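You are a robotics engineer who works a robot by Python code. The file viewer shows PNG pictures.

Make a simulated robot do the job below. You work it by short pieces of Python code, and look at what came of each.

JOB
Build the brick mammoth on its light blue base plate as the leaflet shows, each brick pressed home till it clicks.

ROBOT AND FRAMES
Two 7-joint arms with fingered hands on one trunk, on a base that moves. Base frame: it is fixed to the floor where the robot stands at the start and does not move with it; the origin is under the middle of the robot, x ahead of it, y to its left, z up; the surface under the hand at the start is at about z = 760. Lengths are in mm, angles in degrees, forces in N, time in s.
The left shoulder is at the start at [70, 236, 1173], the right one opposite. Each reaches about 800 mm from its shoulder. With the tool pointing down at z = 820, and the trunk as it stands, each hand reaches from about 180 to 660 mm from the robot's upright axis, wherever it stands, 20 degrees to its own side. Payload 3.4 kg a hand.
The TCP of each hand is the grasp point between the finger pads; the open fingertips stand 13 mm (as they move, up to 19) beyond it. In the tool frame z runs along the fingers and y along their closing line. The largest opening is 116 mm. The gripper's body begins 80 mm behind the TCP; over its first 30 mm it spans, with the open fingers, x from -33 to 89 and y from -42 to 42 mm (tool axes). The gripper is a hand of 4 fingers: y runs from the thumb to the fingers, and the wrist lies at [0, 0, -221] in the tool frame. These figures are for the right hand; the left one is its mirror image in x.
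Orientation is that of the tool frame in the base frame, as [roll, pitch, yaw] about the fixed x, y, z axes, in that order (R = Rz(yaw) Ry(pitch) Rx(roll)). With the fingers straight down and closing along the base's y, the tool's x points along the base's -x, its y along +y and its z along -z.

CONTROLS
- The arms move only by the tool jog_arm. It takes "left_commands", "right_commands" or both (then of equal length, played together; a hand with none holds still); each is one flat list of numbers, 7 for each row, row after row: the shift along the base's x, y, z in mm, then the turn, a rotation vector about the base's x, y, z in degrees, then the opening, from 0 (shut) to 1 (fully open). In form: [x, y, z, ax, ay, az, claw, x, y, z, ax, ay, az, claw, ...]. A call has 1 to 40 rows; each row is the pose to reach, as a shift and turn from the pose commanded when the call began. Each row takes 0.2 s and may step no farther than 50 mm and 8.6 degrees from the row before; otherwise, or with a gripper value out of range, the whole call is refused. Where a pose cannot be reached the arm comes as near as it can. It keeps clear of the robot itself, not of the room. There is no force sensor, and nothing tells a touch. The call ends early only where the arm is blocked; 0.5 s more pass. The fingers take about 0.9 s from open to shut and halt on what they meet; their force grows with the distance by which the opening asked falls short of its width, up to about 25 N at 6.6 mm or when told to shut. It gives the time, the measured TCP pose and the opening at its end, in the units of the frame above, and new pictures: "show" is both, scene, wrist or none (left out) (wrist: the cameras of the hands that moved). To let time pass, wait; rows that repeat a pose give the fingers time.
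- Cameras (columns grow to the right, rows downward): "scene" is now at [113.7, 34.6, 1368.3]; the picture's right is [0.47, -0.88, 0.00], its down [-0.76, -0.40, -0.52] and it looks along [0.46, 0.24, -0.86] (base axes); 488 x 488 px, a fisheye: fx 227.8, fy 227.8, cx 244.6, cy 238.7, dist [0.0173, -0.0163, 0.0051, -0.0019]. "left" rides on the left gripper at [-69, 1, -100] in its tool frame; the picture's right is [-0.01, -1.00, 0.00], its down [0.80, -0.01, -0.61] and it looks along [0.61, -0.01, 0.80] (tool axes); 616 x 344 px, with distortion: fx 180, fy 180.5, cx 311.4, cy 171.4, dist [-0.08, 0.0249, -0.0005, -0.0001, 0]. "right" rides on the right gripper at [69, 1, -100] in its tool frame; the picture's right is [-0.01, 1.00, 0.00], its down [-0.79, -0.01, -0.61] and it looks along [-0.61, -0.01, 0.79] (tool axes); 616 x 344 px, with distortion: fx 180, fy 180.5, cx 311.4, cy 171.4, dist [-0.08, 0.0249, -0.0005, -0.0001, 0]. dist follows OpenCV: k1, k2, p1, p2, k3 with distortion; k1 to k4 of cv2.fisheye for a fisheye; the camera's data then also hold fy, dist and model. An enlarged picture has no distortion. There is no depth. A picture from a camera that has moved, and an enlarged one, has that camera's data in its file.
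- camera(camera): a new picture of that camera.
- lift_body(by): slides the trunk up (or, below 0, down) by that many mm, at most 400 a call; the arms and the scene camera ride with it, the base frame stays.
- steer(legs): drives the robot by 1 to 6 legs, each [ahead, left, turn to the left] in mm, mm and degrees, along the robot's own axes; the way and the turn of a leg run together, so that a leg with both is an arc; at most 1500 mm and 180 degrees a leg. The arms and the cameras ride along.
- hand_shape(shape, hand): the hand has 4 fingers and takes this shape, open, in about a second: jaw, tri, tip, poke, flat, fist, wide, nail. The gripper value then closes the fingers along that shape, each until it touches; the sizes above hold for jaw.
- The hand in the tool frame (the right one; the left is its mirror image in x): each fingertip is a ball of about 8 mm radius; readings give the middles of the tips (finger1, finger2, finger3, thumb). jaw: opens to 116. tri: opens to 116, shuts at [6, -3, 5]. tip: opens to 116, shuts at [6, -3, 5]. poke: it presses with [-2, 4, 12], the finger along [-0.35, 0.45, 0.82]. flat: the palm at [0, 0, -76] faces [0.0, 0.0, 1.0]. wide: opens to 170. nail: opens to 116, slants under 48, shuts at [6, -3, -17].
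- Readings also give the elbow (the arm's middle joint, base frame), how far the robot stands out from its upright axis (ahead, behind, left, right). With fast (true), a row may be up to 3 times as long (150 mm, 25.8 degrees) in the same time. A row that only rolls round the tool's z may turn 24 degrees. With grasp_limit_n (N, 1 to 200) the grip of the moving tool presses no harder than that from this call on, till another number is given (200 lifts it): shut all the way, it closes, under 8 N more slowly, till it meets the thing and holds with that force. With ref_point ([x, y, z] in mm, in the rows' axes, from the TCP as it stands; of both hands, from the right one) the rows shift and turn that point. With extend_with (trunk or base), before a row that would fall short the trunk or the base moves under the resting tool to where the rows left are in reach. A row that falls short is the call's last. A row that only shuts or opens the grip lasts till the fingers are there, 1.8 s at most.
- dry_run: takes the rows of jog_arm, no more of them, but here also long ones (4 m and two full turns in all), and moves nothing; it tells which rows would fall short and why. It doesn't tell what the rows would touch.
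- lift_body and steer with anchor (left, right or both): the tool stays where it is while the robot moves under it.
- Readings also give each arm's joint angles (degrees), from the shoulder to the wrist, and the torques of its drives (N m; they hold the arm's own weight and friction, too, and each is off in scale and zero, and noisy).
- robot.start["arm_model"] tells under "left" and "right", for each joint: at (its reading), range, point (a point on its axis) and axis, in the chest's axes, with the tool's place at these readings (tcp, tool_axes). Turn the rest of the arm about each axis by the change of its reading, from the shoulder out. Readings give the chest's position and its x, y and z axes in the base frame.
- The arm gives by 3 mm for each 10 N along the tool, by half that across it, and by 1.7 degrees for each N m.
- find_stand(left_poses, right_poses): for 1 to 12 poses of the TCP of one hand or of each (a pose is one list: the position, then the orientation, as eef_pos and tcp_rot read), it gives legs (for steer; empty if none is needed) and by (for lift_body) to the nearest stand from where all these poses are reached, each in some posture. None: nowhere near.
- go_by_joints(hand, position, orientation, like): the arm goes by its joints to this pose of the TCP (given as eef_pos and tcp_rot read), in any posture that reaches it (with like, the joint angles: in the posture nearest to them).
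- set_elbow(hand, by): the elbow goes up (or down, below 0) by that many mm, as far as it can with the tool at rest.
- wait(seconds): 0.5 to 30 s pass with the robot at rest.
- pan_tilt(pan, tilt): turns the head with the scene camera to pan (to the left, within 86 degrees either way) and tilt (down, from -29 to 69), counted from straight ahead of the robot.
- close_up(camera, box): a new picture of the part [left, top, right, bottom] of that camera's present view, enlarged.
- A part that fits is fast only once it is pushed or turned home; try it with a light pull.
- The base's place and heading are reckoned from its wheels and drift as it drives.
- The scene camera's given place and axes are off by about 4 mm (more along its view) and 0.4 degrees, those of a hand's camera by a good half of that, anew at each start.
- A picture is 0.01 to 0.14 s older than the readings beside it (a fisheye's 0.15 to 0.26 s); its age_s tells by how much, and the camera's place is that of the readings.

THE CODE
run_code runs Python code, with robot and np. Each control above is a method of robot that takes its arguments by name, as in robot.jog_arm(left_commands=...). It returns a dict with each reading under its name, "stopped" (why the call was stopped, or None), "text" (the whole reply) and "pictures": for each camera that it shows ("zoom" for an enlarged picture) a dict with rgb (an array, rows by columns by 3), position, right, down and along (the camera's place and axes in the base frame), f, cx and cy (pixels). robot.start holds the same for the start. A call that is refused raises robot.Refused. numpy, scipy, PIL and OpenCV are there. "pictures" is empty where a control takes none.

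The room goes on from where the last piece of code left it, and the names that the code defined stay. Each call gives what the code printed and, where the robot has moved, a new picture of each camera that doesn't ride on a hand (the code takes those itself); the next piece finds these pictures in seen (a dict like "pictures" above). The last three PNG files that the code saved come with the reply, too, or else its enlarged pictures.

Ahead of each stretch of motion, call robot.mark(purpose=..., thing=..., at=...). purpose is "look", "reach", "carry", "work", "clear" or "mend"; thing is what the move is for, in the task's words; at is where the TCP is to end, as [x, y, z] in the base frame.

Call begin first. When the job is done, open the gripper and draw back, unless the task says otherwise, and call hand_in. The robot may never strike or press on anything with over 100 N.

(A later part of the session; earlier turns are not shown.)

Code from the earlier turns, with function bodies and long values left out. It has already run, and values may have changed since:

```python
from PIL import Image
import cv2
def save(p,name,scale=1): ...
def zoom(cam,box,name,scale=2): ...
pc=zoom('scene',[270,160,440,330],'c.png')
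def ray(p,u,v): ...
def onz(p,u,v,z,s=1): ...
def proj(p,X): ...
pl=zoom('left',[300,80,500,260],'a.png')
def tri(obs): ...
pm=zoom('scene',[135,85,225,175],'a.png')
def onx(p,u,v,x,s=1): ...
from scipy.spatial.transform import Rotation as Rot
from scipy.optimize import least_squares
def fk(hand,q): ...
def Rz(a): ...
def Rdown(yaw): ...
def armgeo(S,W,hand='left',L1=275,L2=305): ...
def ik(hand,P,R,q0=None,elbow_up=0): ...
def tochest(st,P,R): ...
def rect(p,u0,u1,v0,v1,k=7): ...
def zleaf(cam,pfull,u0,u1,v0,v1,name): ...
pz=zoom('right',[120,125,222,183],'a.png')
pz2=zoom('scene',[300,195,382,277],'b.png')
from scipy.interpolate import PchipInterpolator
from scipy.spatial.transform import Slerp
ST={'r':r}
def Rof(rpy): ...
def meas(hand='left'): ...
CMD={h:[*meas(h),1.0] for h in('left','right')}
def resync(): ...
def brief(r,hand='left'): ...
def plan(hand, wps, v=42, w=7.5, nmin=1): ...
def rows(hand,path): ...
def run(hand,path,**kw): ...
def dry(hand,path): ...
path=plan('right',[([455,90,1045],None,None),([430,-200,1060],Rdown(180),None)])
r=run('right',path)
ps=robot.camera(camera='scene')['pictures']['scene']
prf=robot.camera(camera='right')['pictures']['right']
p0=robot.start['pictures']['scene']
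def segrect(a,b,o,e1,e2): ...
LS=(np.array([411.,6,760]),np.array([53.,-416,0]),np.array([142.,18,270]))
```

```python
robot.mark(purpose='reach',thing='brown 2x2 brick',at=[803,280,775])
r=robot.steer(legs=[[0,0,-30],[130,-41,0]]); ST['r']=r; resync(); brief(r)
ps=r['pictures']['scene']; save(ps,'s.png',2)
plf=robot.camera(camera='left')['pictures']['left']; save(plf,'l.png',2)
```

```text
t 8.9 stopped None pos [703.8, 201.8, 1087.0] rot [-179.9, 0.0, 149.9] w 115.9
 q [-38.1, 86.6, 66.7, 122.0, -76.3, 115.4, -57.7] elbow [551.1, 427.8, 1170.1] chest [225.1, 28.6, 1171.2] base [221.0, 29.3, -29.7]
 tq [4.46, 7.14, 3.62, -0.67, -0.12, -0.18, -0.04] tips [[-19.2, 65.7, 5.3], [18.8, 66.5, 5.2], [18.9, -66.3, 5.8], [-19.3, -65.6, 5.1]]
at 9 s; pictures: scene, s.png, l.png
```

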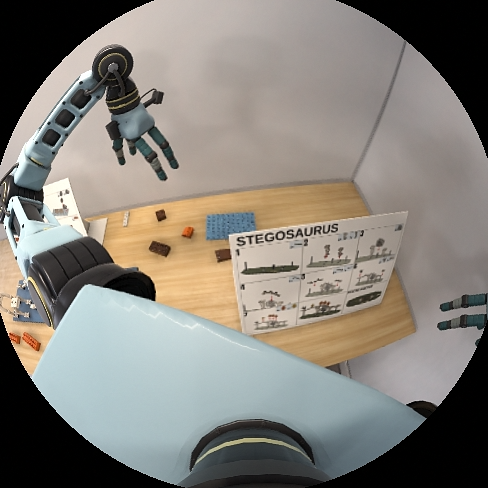

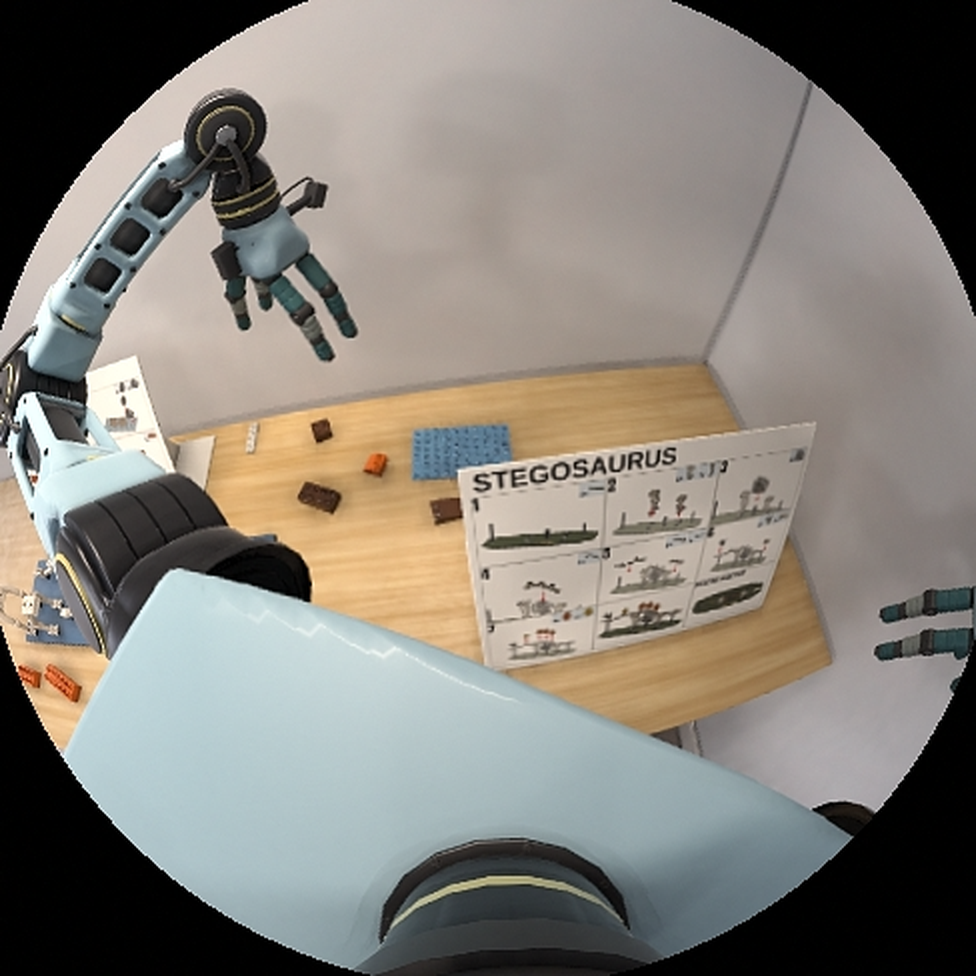

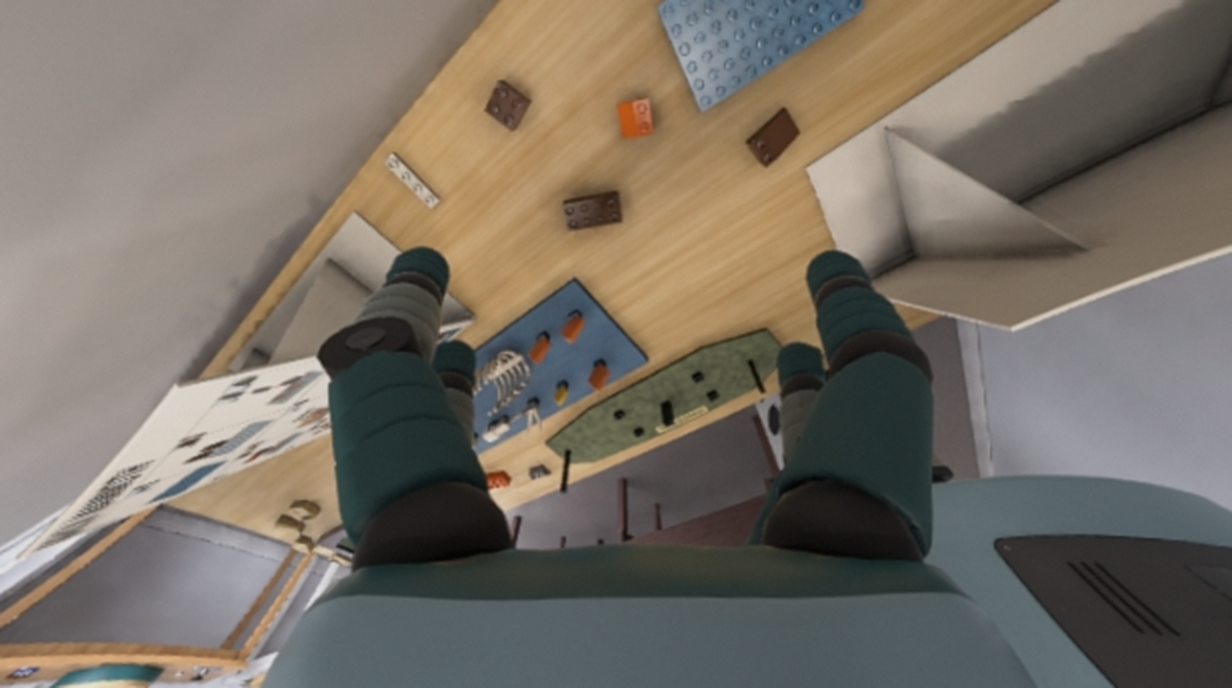

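```python
z1=zoom('left',[230,25,333,83],'a.png')
z2=zoom('left',[320,0,440,67],'b.png')
z3=zoom('scene',[145,195,227,277],'c.png')
print(z1['position'],z1['f'],z2['f'],z3['f'])
```

```text
[ 763.6  166.2 1186.9] 971.7 823.9 1236.4
at 9 s; pictures: a.png, b.png, c.png
```

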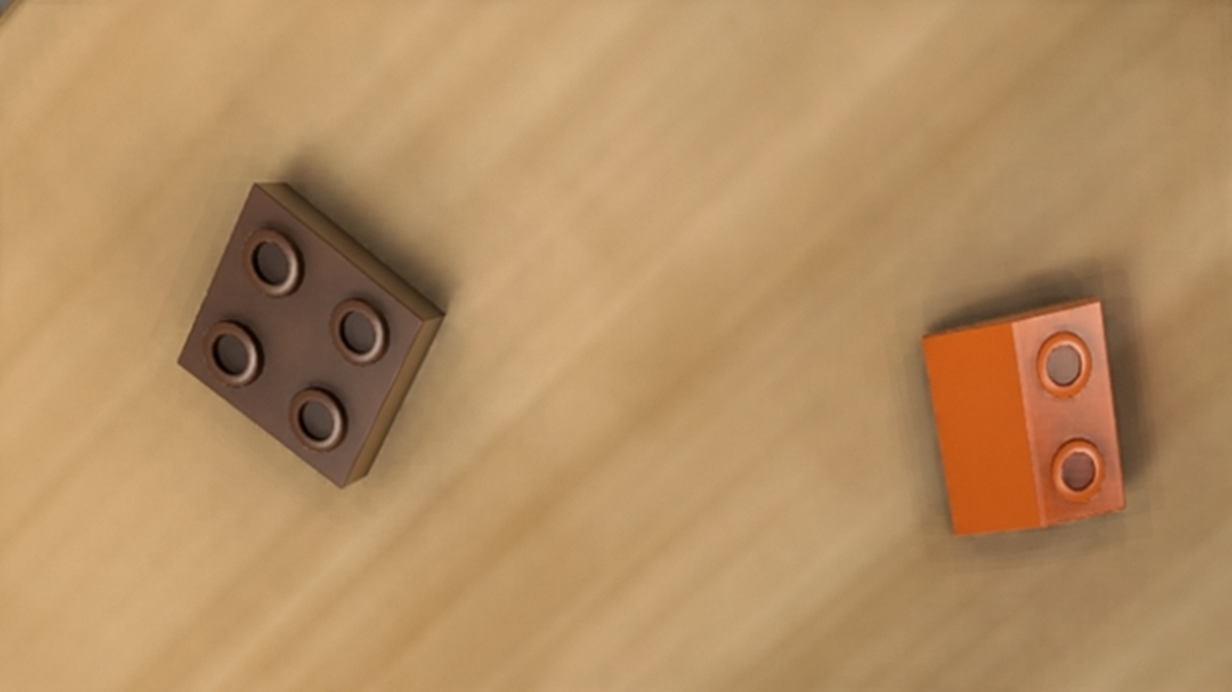

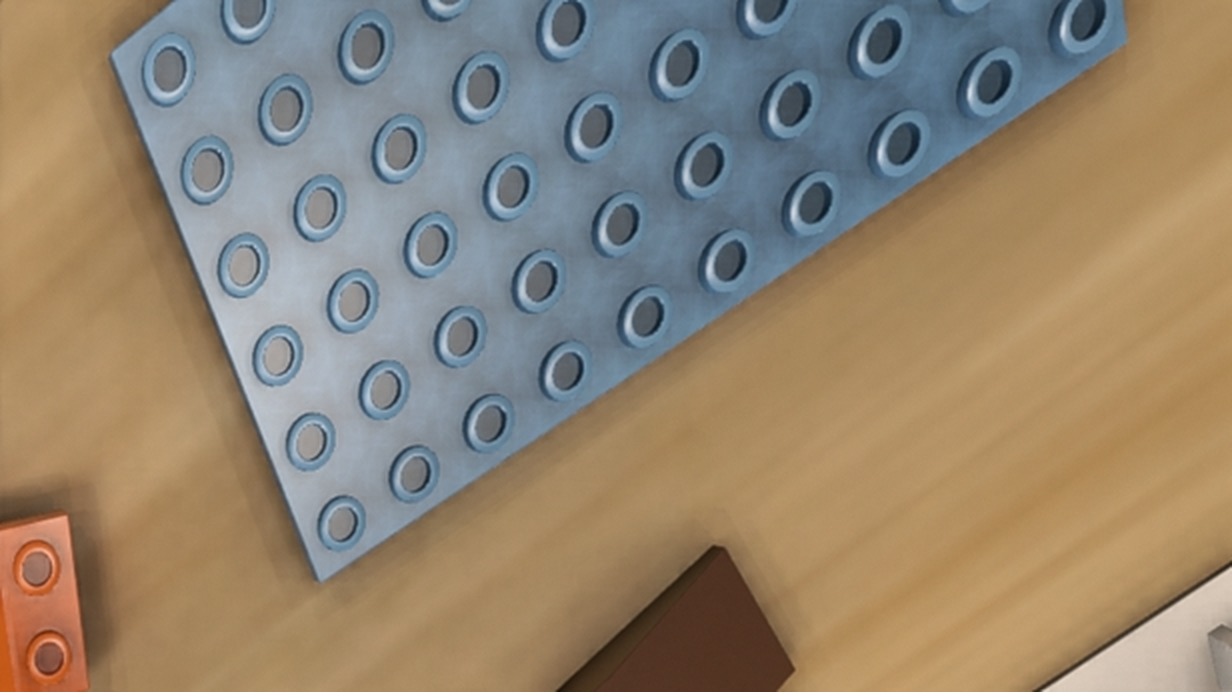

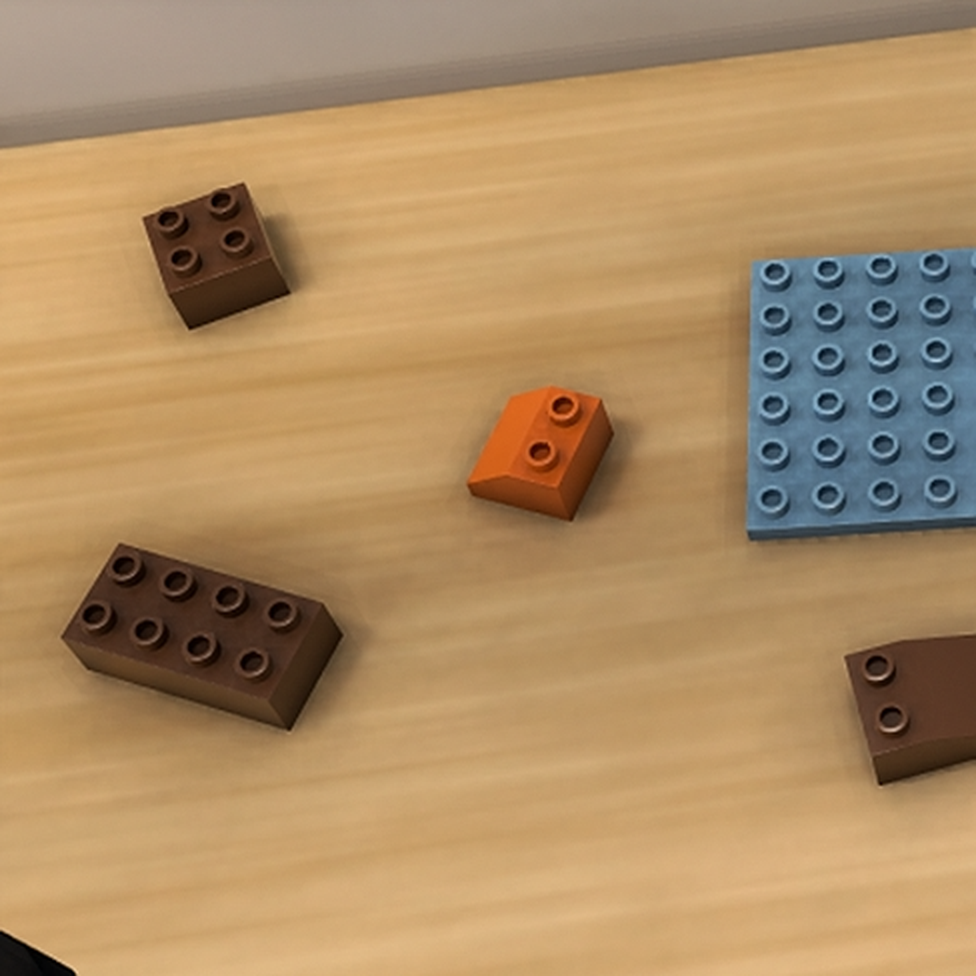

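```python
np.set_printoptions(precision=2,suppress=True,linewidth=160)
# plate: col1 row(near=1..far=6)
for a,b in [((341,522),(772,497)),((168,69),(775,272)),((564,370),(940,489)),((277,355),(773,406))]:
    print(tri([(z2,*a,2),(z3,*b,2)]))
for z in (765,768,770):
    X=onz(z2,[341,168,1080],[522,69,17],z,2);print(z,X.ravel(),np.linalg.norm(X[1]-X[0])/5,np.linalg.norm(X[2]-X[0])/9)
print('b22')
for a,b in [((254,184),(245,184)),((177,362),(142,217)),((342,488),(169,293)),((424,319),(272,255)),((444,314),(290,293)),((366,473),(190,328))]:
    print(tri([(z1,*a,2),(z3,*b,2)]))
X=onz(z1,[254,177,342,424],[184,362,488,319],779.2,2);print(X,X.mean(0),np.linalg.norm(X-np.roll(X,1,0),axis=1))
d=X[0]-X[1]+X[3]-X[2];print(np.degrees(np.arctan2(d[1],d[0])))
```

```text
(array([708.16, 101.69, 769.93]), [2.5, 2.5])
(array([787.88, 104.31, 769.54]), [2.5, 2.5])
(array([709.53,  53.94, 768.96]), [2.3, 2.3])
(array([739.88, 102.78, 769.03]), [2.4, 2.4])
765 [706.56 103.32 765.   787.12 105.94 765.   711.36 -41.71 765.  ] 16.12078922168228 16.122781681519044
768 [706.97 103.77 768.   786.96 106.37 768.   711.73 -40.23 768.  ] 16.006159291212867 16.00813758328591
770 [707.24 104.06 770.   786.84 106.65 770.   711.98 -39.24 770.  ] 15.92973933756657 15.931708184463824
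b22
(array([821.77, 266.02, 777.98]), [3.2, 3.2])
(array([809.21, 294.22, 779.6 ]), [3.1, 3.1])
(array([780.47, 281.51, 779.52]), [3.3, 3.3])
(array([792.99, 252.92, 779.69]), [3.0, 3.0])
(array([793.17, 253.48, 760.51]), [3.1, 3.1])
(array([780.85, 281.43, 761.32]), [3.1, 3.1])
[[820.85 268.85 779.2 ]
 [808.64 297.47 779.2 ]
 [779.75 284.9  779.2 ]
 [792.25 255.99 779.2 ]] [800.37 276.8  779.2 ] [31.36 31.12 31.5  31.49]
-66.75950511818144
at 9 s; pictures: none, as the robot has not moved
```

```python
robot.mark(purpose='reach',thing='brown 2x2 brick',at=[800,277,778])
r=robot.hand_shape(shape='tri',hand='left'); ST['r']=r; brief(r)
plf=robot.camera(camera='left')['pictures']['left']; save(plf,'l.png',2)
path=plan('left',[([785,262,900],Rdown(113.2),0.45),([798,272,835],None,None)])
dry('left',path)
```

```text
t 9.8 stopped None pos [704.5, 200.4, 1086.8] rot [180.0, -0.1, 149.9] w 115.9
 q [-38.1, 86.7, 66.7, 121.9, -76.3, 115.4, -57.7] elbow [551.1, 427.8, 1170.1] chest [224.2, 28.7, 1171.7] base [221.0, 29.3, -29.7]
 tq [4.96, 6.56, 4.08, -0.32, -0.06, -0.06, 0.0] tips [[-19.2, 65.7, 5.3], [18.8, 66.5, 5.2], [18.9, -66.3, 5.8], [-19.3, -65.6, 5.1]]
8 rows: every row is in reach
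left fingertips at the last pose, as now bent (base frame): [[866.0, 279.0, 830.0], [851.0, 314.0, 830.0], [730.0, 262.0, 830.0], [745.0, 227.0, 830.0]]
at 10 s; pictures: scene, l.png
```

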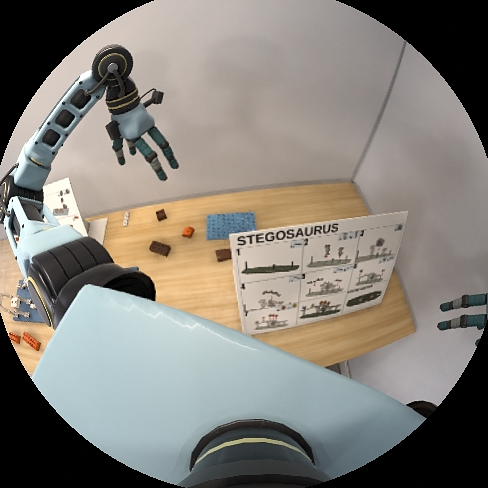

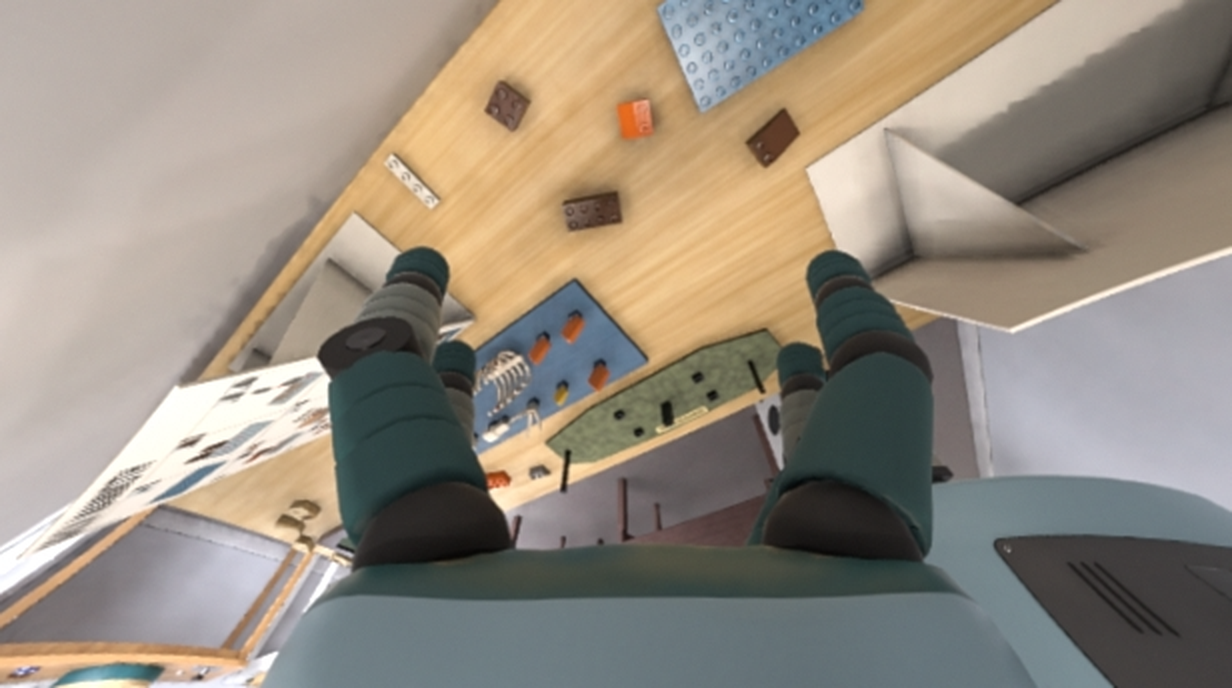

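```python
path=plan('left',[([770,252,930],Rdown(118),0.45),([790,270,850],Rdown(113.2),None)])
r=run('left',path)
plf=robot.camera(camera='left')['pictures']['left']; save(plf,'l.png',2)
```

```text
t 12.3 stopped None pos [790.8, 268.0, 850.6] rot [-179.9, -0.1, 113.2] w 52.7
 q [-49.4, 83.3, 35.9, 102.9, -97.5, 77.7, -117.6] elbow [544.4, 432.5, 1142.6] chest [224.6, 28.5, 1168.0] base [221.0, 29.3, -29.7]
 tq [6.02, 6.07, 5.27, 1.16, -0.11, -0.02, 0.04] tips [[-18.8, 34.4, 5.4], [19.2, 33.8, 5.3], [19.0, -33.8, 4.6], [-18.8, -35.0, 4.6]]
at 12 s; pictures: scene, l.png
```

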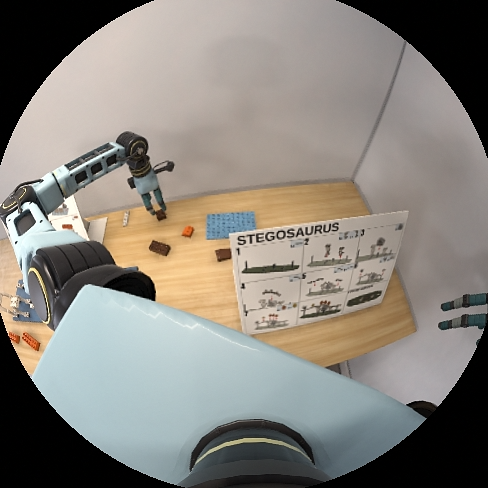

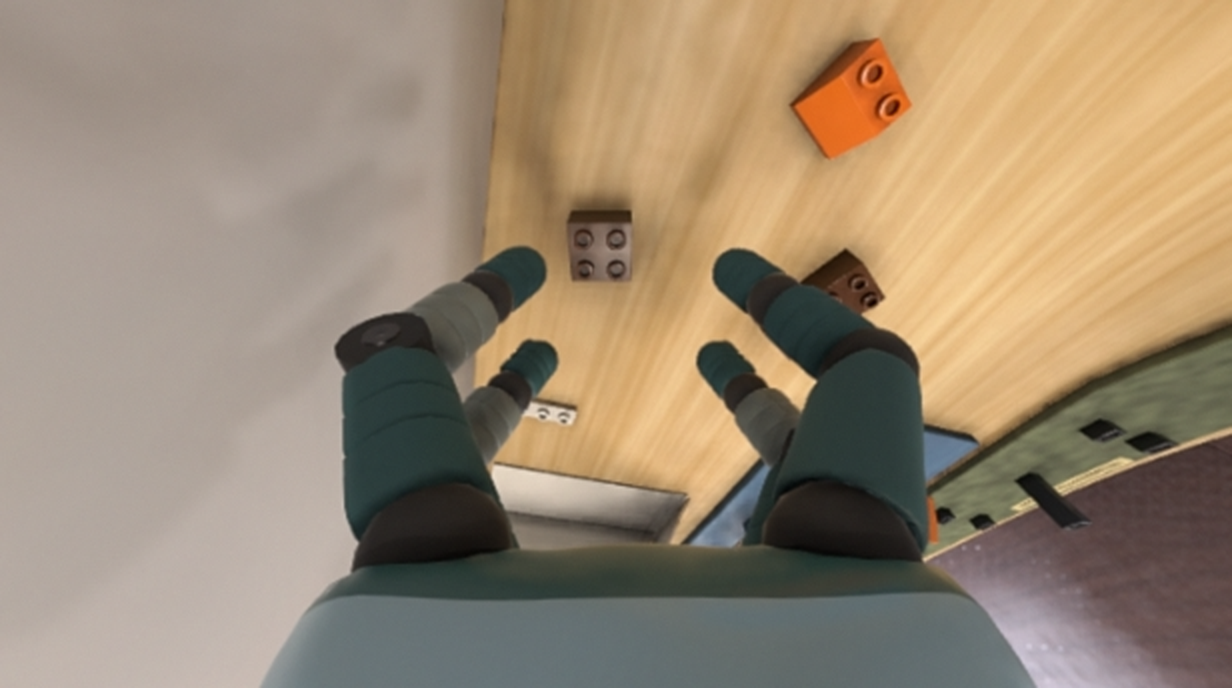

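```python
print(ST['r']['left_shape'])
def totool(X,hand='left'):
    p,R=meas(hand); return (np.atleast_2d(X)-p)@R
def ontoolplane(p,u,v,ax,val,s=2):
    P,R=meas('left'); d=ray(p,(np.array(u,float)+.5)/s-.5,(np.array(v,float)+.5)/s-.5)@R; o=(np.array(p['position'])-P)@R
    return o+d*((val-o[ax])/d[:,ax:ax+1])
print(ontoolplane(plf,[335,345,355,918,928],[350,440,540,360,520],0,-21))
# wall corner line from two stands
def hline(p,u,v,s=2):
    d=ray(p,(np.array(u,float)+.5)/s-.5,(np.array(v,float)+.5)/s-.5);return np.array(p['position'])[:2],d[:,:2]/np.linalg.norm(d[:,:2],axis=1,keepdims=True)
L=[hline(ps,[810,760,712],[85,240,352]),hline(p0,[479,455],[150,180],1),hline(pz,[0],[0])]
print(L[:2])
prA=dict(pz);prA.update(f=180,fy=180.5,cx=311.4,cy=171.4,dist=plf['dist'],model='radial')
L[2]=hline(prA,[240,120,5],[452,562,672]);print(L[2])
A_=[];b_=[]
for o,ds in L:
    d=ds.mean(0);n=np.array([-d[1],d[0]]);A_.append(n);b_.append(n@o)
print('corner',np.linalg.lstsq(np.array(A_),np.array(b_),rcond=None)[0])
print('table corner',onz(ps,[707],[364],760,2),'edge',onz(plf,[504,490,480],[10,170,300],760,2))
z1=zoom('left',[250,95,353,153],'a.png')
```

```text
tri
[[-21.    61.43 -40.7 ]
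 [-21.    44.38 -64.09]
 [-21.    33.41 -79.68]
 [-21.   -65.15 -42.28]
 [-21.   -43.49 -76.77]]
[(array([336.4,   1. ]), array([[ 0.8, -0.6],
       [ 0.8, -0.6],
       [ 0.8, -0.6]])), (array([113.7,  34.6]), array([[ 0.86, -0.51],
       [ 0.86, -0.51]]))]
(array([467.4, 207.7]), array([[ 0.6 , -0.8 ],
       [ 0.6 , -0.8 ],
       [ 0.61, -0.79]]))
corner [ 990.28 -486.13]
table corner [ 960.86 -471.06  760.  ] edge [[870.11 203.29 760.  ]
 [862.14 265.96 760.  ]
 [852.45 342.95 760.  ]]
at 12 s; pictures: a.png
```

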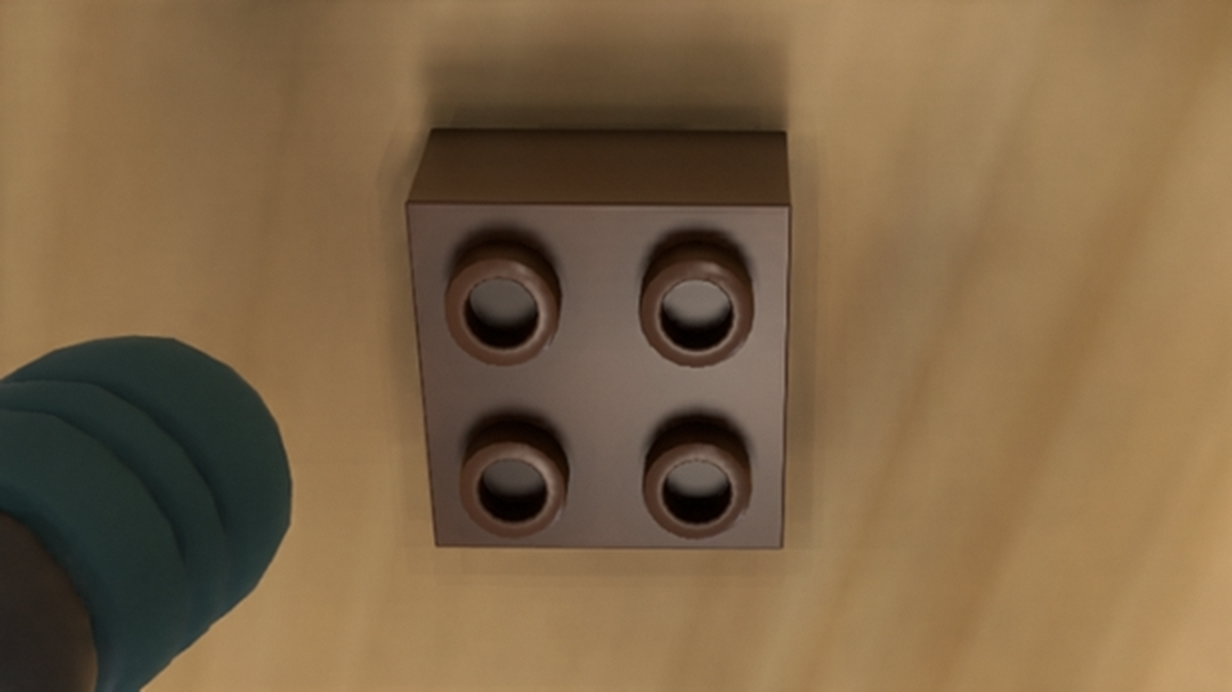

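```python
def s2(uv,s=2): return (np.array(uv,float)+.5)/s-.5
uv=s2([(407,203),(791,205),(783,547),(436,546),(432,128),(786,131),(502,311),(697,313),(697,490),(514,489)])
def mdl(W,H,sh):
    h=W/2
    return np.array([(-h,h,H),(-h,-h,H),(h,-h,H),(h,h,H),(-h,h,0),(-h,-h,0),(-8,8,H+sh),(-8,-8,H+sh),(8,-8,H+sh),(8,8,H+sh)])
def f(x):
    X=mdl(*x[4:7])@Rdown(x[3]).T*[1,1,-1]+x[:3]
    return (proj(z1,X)-uv).ravel()
s=least_squares(f,[800,277,760,113,31.5,19.2,4]);print(s.x,np.abs(s.fun).max())
print(onz(z1,[445,561,467,538],[309,309,311,311],s.x[2]+s.x[5]+s.x[6]-0.5,2))
```

```text
[797.37 277.2  759.98 113.43  31.33  19.     3.88] 0.7214049024286169
[[812.27 274.96 782.36]
 [803.5  271.1  782.36]
 [810.55 274.39 782.36]
 [805.18 272.02 782.36]]
at 12 s; pictures: none, as the robot has not moved
```

```python
def draw(p,segs,name,s=2,col=(0,255,0),im=None):
    if im is None: im=cv2.resize(p['rgb'],None,fx=s,fy=s,interpolation=cv2.INTER_CUBIC)
    for X in segs:
        uv=((proj(p,X)+.5)*s-.5)
        cv2.polylines(im,[np.round(uv*16).astype(np.int32)],False,col,1,cv2.LINE_AA,4)
    if name: Image.fromarray(im).save(name)
    return im
def sphere(p,c,r=8):
    d=c-np.array(p['position']);D=np.linalg.norm(d);d/=D
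    a=np.cross(d,[0,0,1.]);a/=np.linalg.norm(a);b=np.cross(d,a);t=np.linspace(0,2*np.pi,50)[:,None]
    return c-d*r*r/D+r*np.sqrt(1-r*r/D/D)*(np.cos(t)*a+np.sin(t)*b)
zf=zoom('left',[225,110,405,210],'a.png')
P,R=meas()
draw(zf,[sphere(zf,P+R@np.array([sx*19,sy*34.3,5.])) for sx in(-1,1) for sy in(-1,1)],'a.png');
print((zf['position']-P)@R)
```

```text
[-68.41  -0.84 -99.22]
at 12 s; pictures: a.png
```

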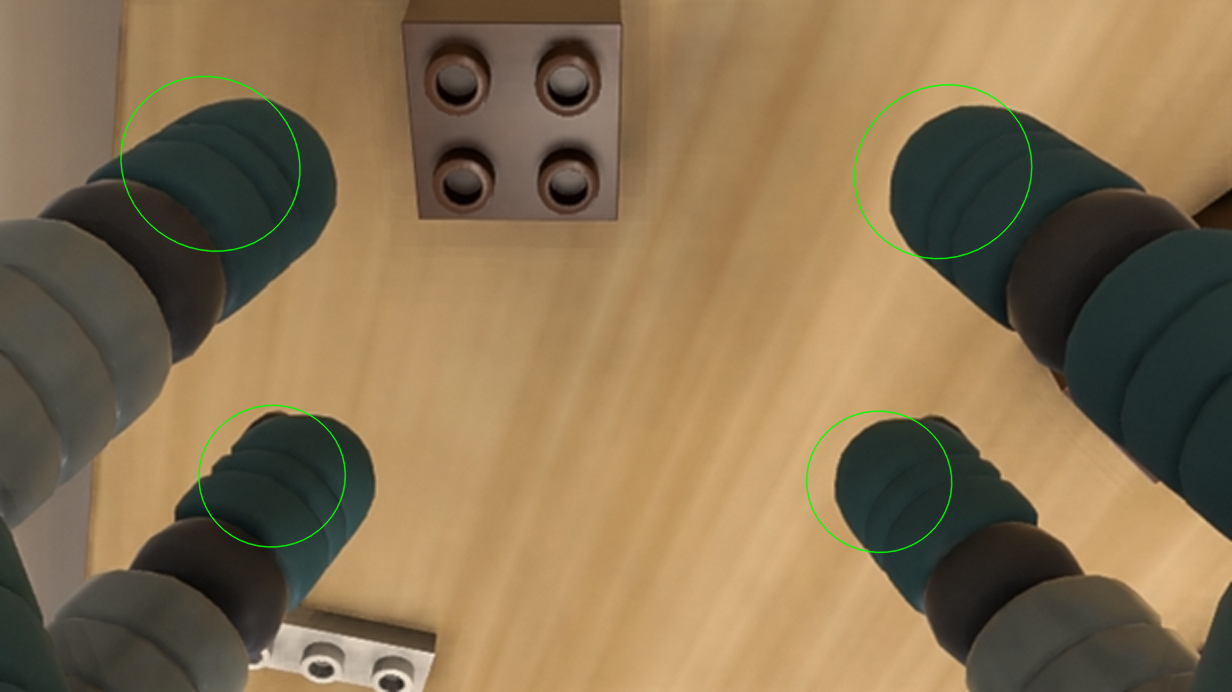

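```python
def camR(p): return np.array([p['right'],p['down'],p['along']]).T   # columns: camera axes in world
print(R.T@camR(zf)); 
print(Rof([180.0,-0.2,-180]).T@camR(pl))
print(robot.camera(camera='left')['text'])
RC=R.T@camR(zf)
RC0=Rof([180.0,-0.2,-180]).T@camR(pl)
RC=Rot.from_matrix([RC,RC0]).mean().as_matrix()
sil={(-1,1):[(336,185),(330,150),(305,115),(265,99),(325,225)],(-1,-1):[(891,195),(897,160),(925,122),(975,106),(900,228)],
(1,1):[(375,480),(368,448),(345,422),(320,416),(368,508)],(1,-1):[(836,487),(842,455),(865,430),(893,419),(843,517)]}
def tp(p,pos=None,Rc=None):
    q=dict(p);Rc=RC if Rc is None else Rc
    q['position']=np.array(CP if pos is None else pos);q['right'],q['down'],q['along']=Rc.T;return q
def f(x):
    q=tp(zf,x[:3]);out=[]
    for (sx,sy),pts in sil.items():
        uv=s2(pts);d=ray(q,uv[:,0],uv[:,1]);c=np.array([sx*19,sy*34.3,5.])-x[:3]
        out+=list(np.linalg.norm(np.cross(d,c),axis=1)-x[3])
    return out
s=least_squares(f,[-69,1,-100,8]);print(s.x,s.fun)
s=least_squares(lambda x:f(np.r_[x,8]),[-69,1,-100]);print(s.x,s.fun)
```

```text
[[-0.01  0.79  0.61]
 [-1.   -0.01 -0.01]
 [ 0.   -0.61  0.79]]
[[-0.01  0.8   0.61]
 [-1.   -0.01 -0.01]
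 [-0.   -0.61  0.8 ]]
taken
[ -70.63    2.75 -101.68    7.42] [-0.15 -0.12  0.06 -0.01  0.14 -0.23 -0.32 -0.13 -0.07  0.   -0.09  0.02  0.25 -0.03 -0.05  0.05  0.11  0.07  0.18  0.31]
[-69.67   2.7  -99.39] [-0.2  -0.16 -0.14 -0.5  -0.1  -0.28 -0.34 -0.32 -0.65 -0.21 -0.19  0.18  0.47  0.08 -0.52 -0.1   0.25  0.29  0.28 -0.23]
at 12 s; pictures: none, as the robot has not moved
```

```python
CP=np.array([-70.4,2.7,-101.0])
def tool_of(p):
    Rt=camR(p)@RC.T; return np.array(p['position'])-Rt@CP,Rt
def yaw_of(R): return np.degrees(np.arctan2(R[1,0],R[0,0]))
Pt,Rt=tool_of(z1);print(Pt,yaw_of(Rt),CMD['left'][0])
tgt=np.array([797.37,277.2,760+18.5])
goal=CMD['left'][0]+tgt-Pt
print(goal)
path=plan('left',[(goal+[0,0,28],Rdown(113.4),0.42),(goal,None,None)],v=30)
r=run('left',path)
z1=zoom('left',[255,115,375,182],'a.png')
print(tool_of(z1)[0])
```

```text
[786.73 268.58 848.94] 113.24473905734494 [790. 270. 850.]
[800.64 278.62 779.56]
t 13.4 stopped None pos [799.8, 275.6, 778.5] rot [-179.9, -0.2, 113.3] w 49.0
 q [-56.1, 98.5, 20.5, 92.9, -86.3, 54.1, -119.4] elbow [587.4, 403.7, 1181.0] chest [225.4, 28.1, 1174.3] base [221.0, 29.3, -29.7]
 tq [7.13, 5.33, 3.77, -0.03, -0.1, -0.16, 0.0] tips [[-18.8, 32.0, 3.7], [19.4, 32.3, 3.8], [18.8, -32.3, 4.2], [-19.3, -31.5, 5.1]]
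[797.59 276.14 779.28]
at 13 s; pictures: scene, a.png
```

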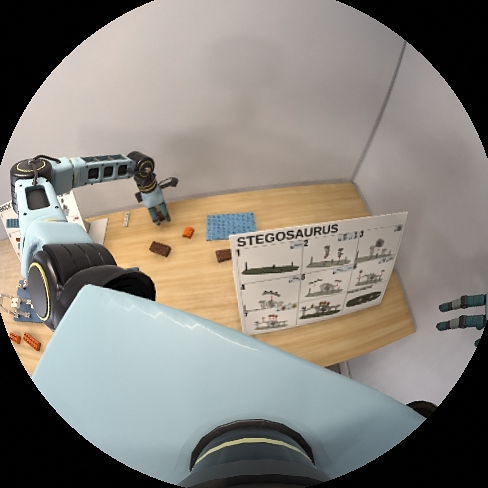

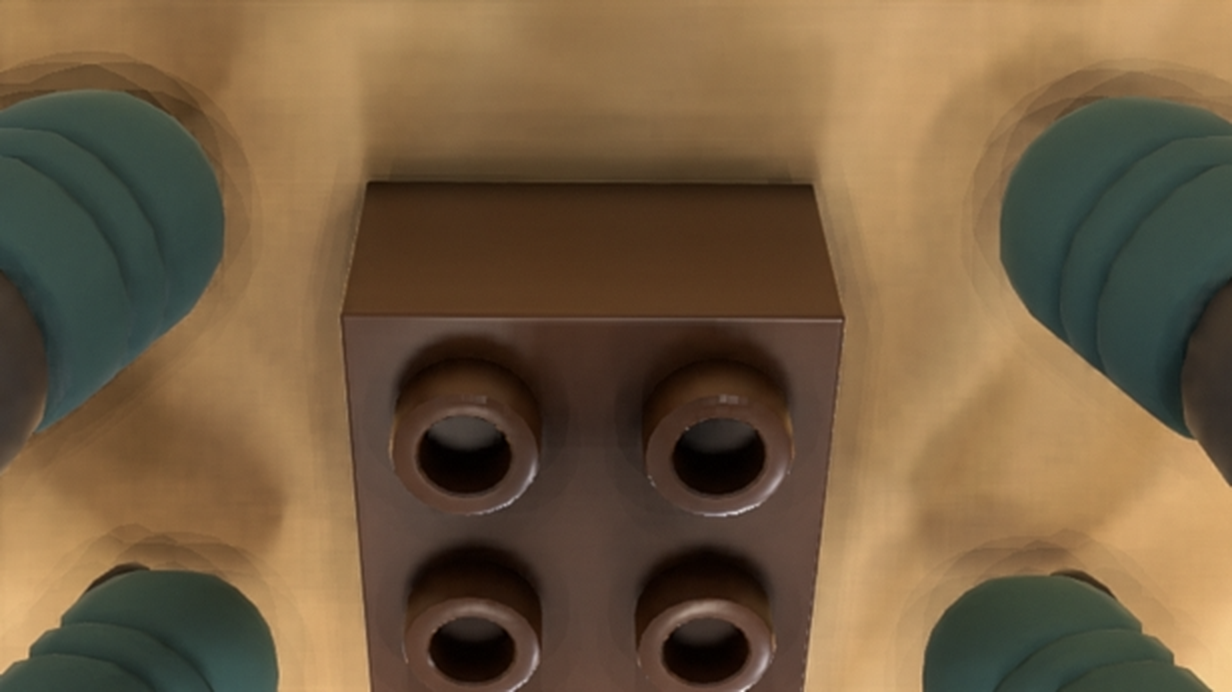

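```python
from scipy.spatial import ConvexHull
from scipy.ndimage import map_coordinates, gaussian_filter
GAP=0.2;SH=3.9
class M:
    def __init__(s,nx,ny,H=19.2,slope=False,lip=4.0):
        a=nx*8-GAP;b=ny*8-GAP;s.a=a;s.b=b;s.H=H
        prof=[(-a,0),(a,0),(a,H),(-a,H)] if not slope else [(-a,0),(a,0),(a,lip),(-nx*8+16,H),(-a,H)]
        n=len(prof);s.V=np.array([(x,y,z) for y in(-b,b) for x,z in prof],float)
        s.F=[list(range(n)),list(range(n,2*n))]+[[i,(i+1)%n,(i+1)%n+n,i+n] for i in range(n)]
        c=s.V.mean(0);s.N=[]
        for f in s.F:
            nn=np.cross(s.V[f[1]]-s.V[f[0]],s.V[f[2]]-s.V[f[1]]);nn/=np.linalg.norm(nn);s.N.append(nn if nn@(s.V[f[0]]-c)>0 else -nn)
        s.E={}
        for k,f in enumerate(s.F):
            for i in range(len(f)): s.E.setdefault(tuple(sorted((f[i],f[(i+1)%len(f)]))),[]).append(k)
        s.studs=np.array([(-nx*8+8+16*i,-ny*8+8+16*j,H) for i in range(1 if slope else nx) for j in range(ny)],float)
    def edges(s,o):
        vis=[s.N[k]@(o-s.V[f[0]])>0 for k,f in enumerate(s.F)]
        return [(s.V[e[0]],s.V[e[1]]) for e,ks in s.E.items() if vis[ks[0]] or vis[ks[1]]]
    def samples(s,o,step=1.0,studs=True):
        X=[];T=[]
        for a,b in s.edges(o):
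            L=np.linalg.norm(b-a);n=max(2,int(L/step))
            for t in (np.arange(n)+.5)/n: X.append(a+(b-a)*t);T.append((b-a)/L)
        if studs:
            for c in s.studs:
                d=(c-o)[:2];a0=np.arctan2(d[1],d[0])
                for t in np.radians(np.linspace(-80,80,9)):   # far rim of the top
                    u=np.array([np.cos(a0+t),np.sin(a0+t),0]);X.append(c+u*SR+[0,0,SHE]);T.append(np.array([-u[1],u[0],0]))
        return np.array(X),np.array(T)
SR=4.75;SHE=3.3
def pose(x):  # x,y,z,yaw,tilt about own x, tilt about own y
    return np.array(x[:3]),Rz(x[3])@Rot.from_euler('xy',x[4:6],degrees=True).as_matrix()
def inside(m,x,o,X):   # is X hidden from o by model m at pose x (convex body)
    t,R=pose(x);a=(o-t)@R;Bp=(X-t)@R;t0=np.zeros(len(X));t1=np.ones(len(X))*.995
    for k,f in enumerate(m.F):
        n=m.N[k];d0=n@(a-m.V[f[0]]);d1=(Bp-m.V[f[0]])@n;den=d0-d1
        with np.errstate(divide='ignore',invalid='ignore'): tt=d0/den
        t0=np.where(den>0,np.maximum(t0,tt),t0);t1=np.where(den<0,np.minimum(t1,tt),t1)
    return t0<t1
def fingermask(p):
    im=cv2.GaussianBlur(p['rgb'],(5,5),0).astype(int)
    m=((im[...,1]>im[...,0]+6)&(im[...,2]<im[...,1]+10)&(im[...,1]<140)).astype(np.uint8)
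    m=cv2.morphologyEx(m,cv2.MORPH_OPEN,np.ones((5,5),np.uint8))
    return cv2.dilate(m,np.ones((9,9),np.uint8))>0
def efit(ps_,m,x0,free=(0,1,2,3),ks=(10,6,4,3,2.5),occ=(),studs=True,keep=None,verbose=True):
    if isinstance(ps_,dict): ps_=[ps_]
    x=np.array(list(x0)+[0]*(6-len(x0)),float);free=list(free)
    ims=[gaussian_filter(np.log(p['rgb'].astype(float)+25),(0.8,0.8,0)) for p in ps_];fm=[fingermask(p) for p in ps_]
    for k in ks:
        t,R=pose(x);D=[]
        for p,im,mk in zip(ps_,ims,fm):
            o=np.array(p['position']);X,T=m.samples((o-t)@R,studs=studs);Xw=X@R.T+t
            uv=proj(p,Xw);tt=proj(p,Xw+0.1*T@R.T)-uv;tt/=np.linalg.norm(tt,axis=1,keepdims=True)+1e-9;n=np.stack([-tt[:,1],tt[:,0]],1)
            H,W=im.shape[:2];ok=(uv[:,0]>k+2)&(uv[:,0]<W-k-3)&(uv[:,1]>k+2)&(uv[:,1]<H-k-3)
            ok&=~mk[np.clip(uv[:,1].astype(int),0,H-1),np.clip(uv[:,0].astype(int),0,W-1)]
            for mo,xo in occ: ok&=~inside(mo,xo,o,Xw)
            if keep is not None: ok&=keep(X)
            X,uv,n=X[ok],uv[ok],n[ok]
            if len(X)==0: continue
            ss=np.arange(-k-.5,k+.51,.25);Q=uv[:,None]+ss[None,:,None]*n[:,None]
            pr=np.stack([map_coordinates(im[...,c],[Q[...,1],Q[...,0]],order=1) for c in range(3)],-1)
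            g=np.linalg.norm(pr[:,4:]-pr[:,:-4],axis=2);sc=ss[2:-2]
            j=np.argmax(g*np.exp(-(sc/k)**2*.7),1);gm=g[np.arange(len(j)),j]
            good=(gm>0.03)&(j>0)&(j<len(sc)-1)
            D.append((p,X[good],(uv+sc[j][:,None]*n)[good],n[good],np.clip(gm[good]/.12,0,1)))
        def f(y):
            z=x.copy();z[free]=y;t,R=pose(z)
            return np.concatenate([((proj(p,X@R.T+t)-q)*n).sum(1)*w for p,X,q,n,w in D])
        s=least_squares(f,x[free],loss='cauchy',f_scale=max(.5,k/5),x_scale=1,diff_step=None);x[free]=s.x
    if verbose: print('fit',x,'n',len(s.fun),'mad %.2f'%np.median(np.abs(s.fun)))
    return x
def segs(m,x,p):
    t,R=pose(x);o=(np.array(p['position'])-t)@R;a=np.linspace(0,2*np.pi,25)
    out=[np.array(e)@R.T+t for e in m.edges(o)]
    out+=[(c+np.stack([SR*np.cos(a),SR*np.sin(a),SHE+0*a],1))@R.T+t for c in m.studs]
    return out
def show(p,items,name):
    im=None
    for (m,x),col in zip(items,[(0,255,0),(255,255,0),(255,0,255),(0,255,255)]*4): im=draw(p,segs(m,x,p),None,col=col,im=im)
    Image.fromarray(im).save(name)
B22=M(2,2);B24=M(4,2);B26=M(6,2);B12=M(1,2);S22=M(2,2,slope=True);S23=M(3,2,slope=True);P14=M(4,1,H=6.4);PL=M(10,6,H=6.4)
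def intool(p,x):
    Pt,Rt=tool_of(p);t,R=pose(x);Rr=(Rt@np.diag([1,-1,-1])).T@R
    print(' in tool',(t-Pt)@Rt,'rel yaw/tilt',Rot.from_matrix(Rr).as_euler('zyx',degrees=True))
    return (t-Pt)@Rt,Rt.T@R
x=efit(z1,B22,[797.4,277.2,760,113.4],ks=(16,10,6,4,3));intool(z1,x);show(z1,[(B22,x)],'a.png')
```

```text
fit [798.25 277.75 760.5  113.3    0.     0.  ] n 187 mad 0.25
 in tool [ 1.13  1.27 18.78] rel yaw/tilt [ 0.21  0.3  -0.07]
at 13 s; pictures: a.png
```

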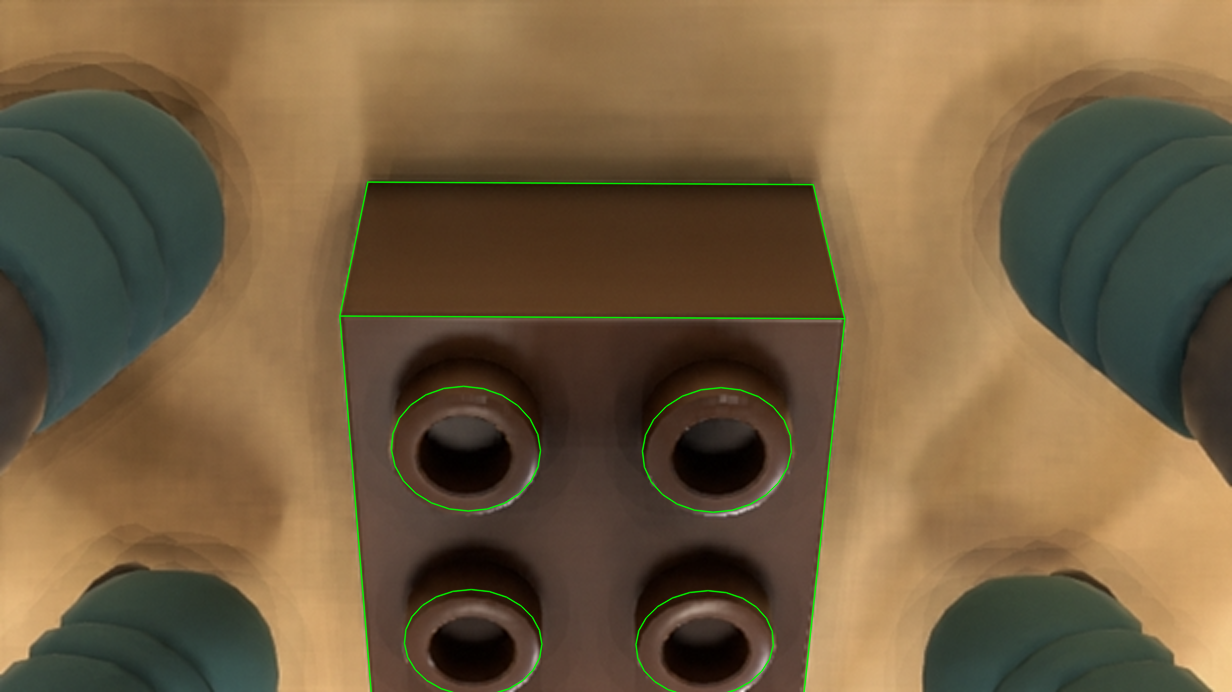

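```python
Pt,Rt=tool_of(z1)
g=CMD['left'][0]+np.r_[(x[:3]-Pt)[:2],0]
path=[(g,CMD['left'][1],0.36),(g,CMD['left'][1],0.17),(g,CMD['left'][1],0.17)]
r=run('left',path)
HB=[255,122,375,190]
z1=zoom('left',HB,'a.png')
x=efit(z1,B22,x,free=range(6),ks=(16,10,6,4,3));intool(z1,x);show(z1,[(B22,x)],'a.png')
```

```text
t 15.0 stopped None pos [801.3, 278.1, 779.1] rot [-179.9, -0.1, 113.3] w 22.0
 q [-53.9, 99.0, 17.7, 92.7, -85.4, 53.5, -119.9] elbow [588.2, 400.3, 1179.6] chest [225.4, 28.1, 1174.0] base [221.0, 29.3, -29.7]
 tq [6.53, 6.04, 3.84, -0.29, -0.05, -0.08, -0.03] tips [[-18.1, 9.5, 1.6], [18.6, 10.4, 1.9], [19.6, -12.8, 1.5], [-18.5, -12.7, 1.6]]
fit [800.16 274.01 763.96 110.32  -2.3    6.18] n 61 mad 0.63
 in tool [-3.94 -0.34 15.44] rel yaw/tilt [-2.61  6.37 -2.08]
at 15 s; pictures: scene, a.png
```

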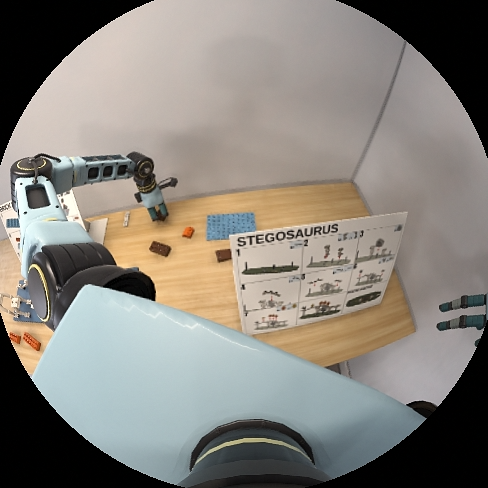

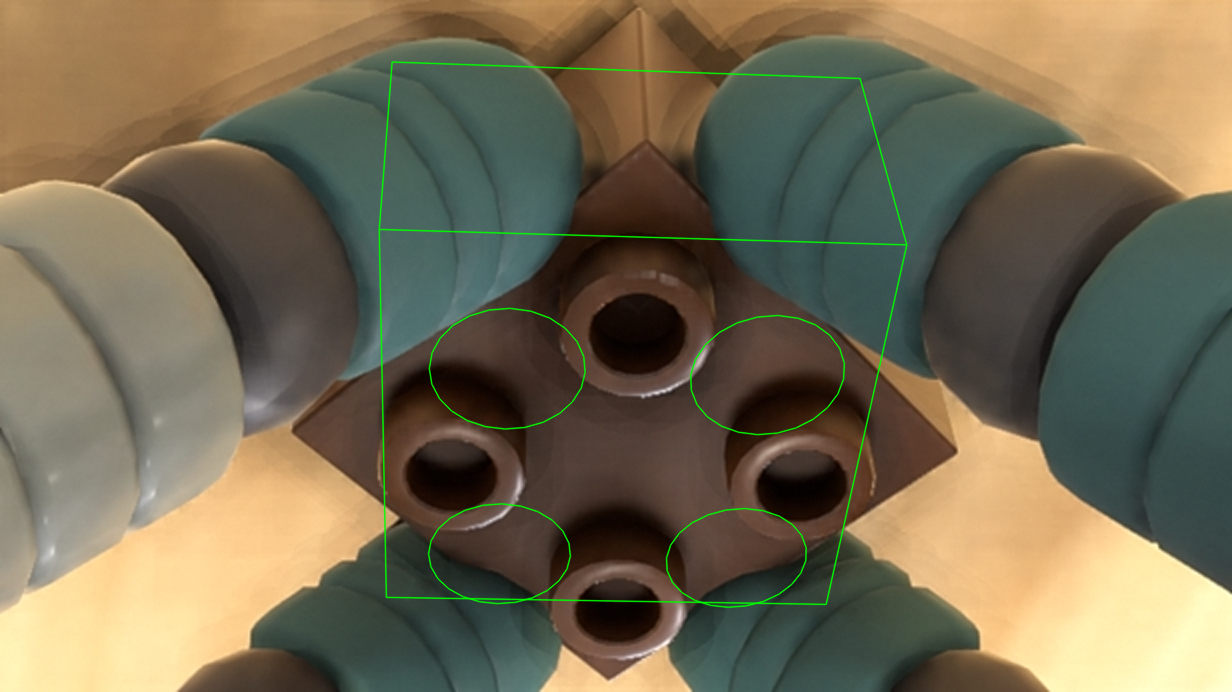

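```python
def pfit(p,Xm,uv,x0,free=(0,1,2,3)):
    x=np.array(list(x0)+[0]*(6-len(x0)),float);free=list(free);uv=s2(uv);Xm=np.array(Xm,float)
    def f(y):
        z=x.copy();z[free]=y;t,R=pose(z);return (proj(p,Xm@R.T+t)-uv).ravel()
    s=least_squares(f,x[free]);x[free]=s.x;print('pfit',x,'max %.1f'%np.abs(s.fun).max());return x
h=15.8
x=pfit(z1,[(-h,-h,19.2),(-h,h,19.2),(h,h,19.2),(h,-h,19.2),(-h,-h,0)],[(647,141),(293,430),(609,679),(957,452),(640,6)],[798,277,760,68],range(6))
x=efit(z1,B22,x,free=range(6),ks=(4,3,2.5));intool(z1,x);show(z1,[(B22,x)],'a.png')
```

```text
pfit [ 803.81  264.9   782.     -1.61  -52.63 -136.77] max 17.6
fit [ 803.91  264.33  782.56   -2.89  -51.69 -136.86] n 104 mad 0.44
 in tool [-14.29  -0.73  -3.17] rel yaw/tilt [ -45.04   62.93 -175.53]
at 15 s; pictures: a.png
```

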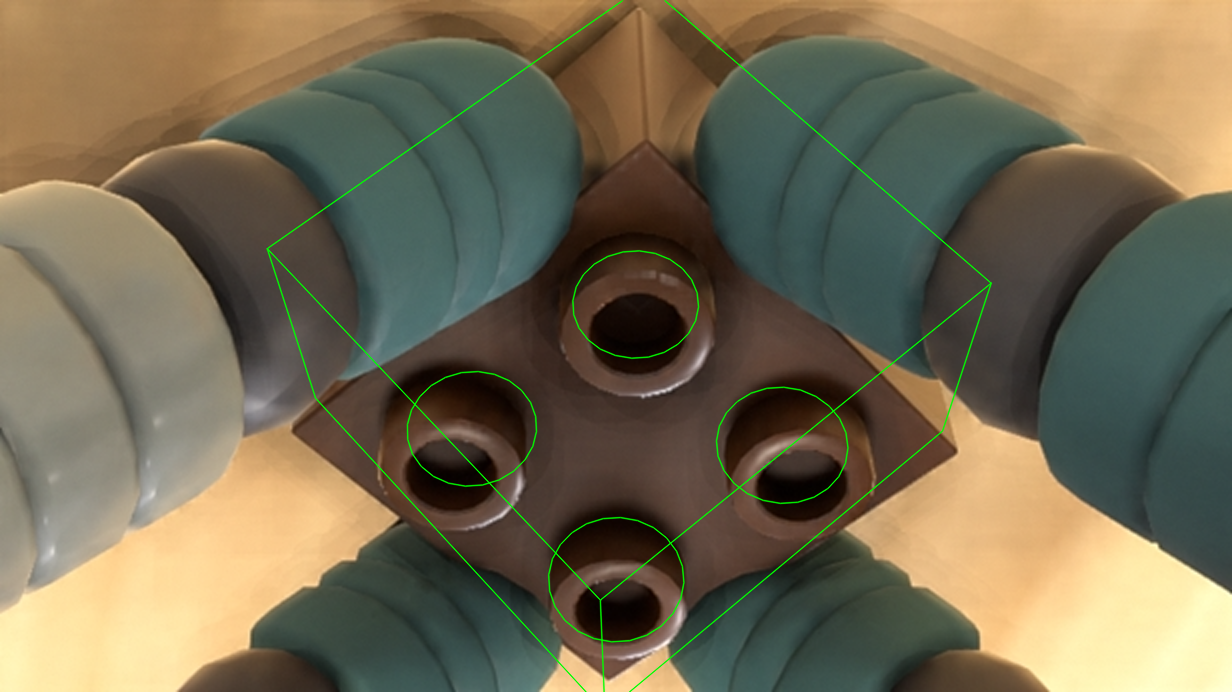

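```python
x=pfit(z1,[(-h,-h,19.2),(h,-h,19.2),(h,h,19.2),(-h,h,19.2),(-h,-h,0)],[(647,141),(293,430),(609,679),(957,452),(640,6)],[798,277,760,68],range(6))
x=efit(z1,B22,x,free=range(6),ks=(4,3,2.5));intool(z1,x);show(z1,[(B22,x)],'a.png')
```

```text
pfit [797.91 276.86 761.76  66.49  -1.02   1.29] max 0.2
fit [798.17 276.69 762.29  66.33  -1.42   0.72] n 138 mad 0.25
 in tool [-0.7  -1.11 17.11] rel yaw/tilt [-46.83   1.62  -0.52]
at 15 s; pictures: a.png
```

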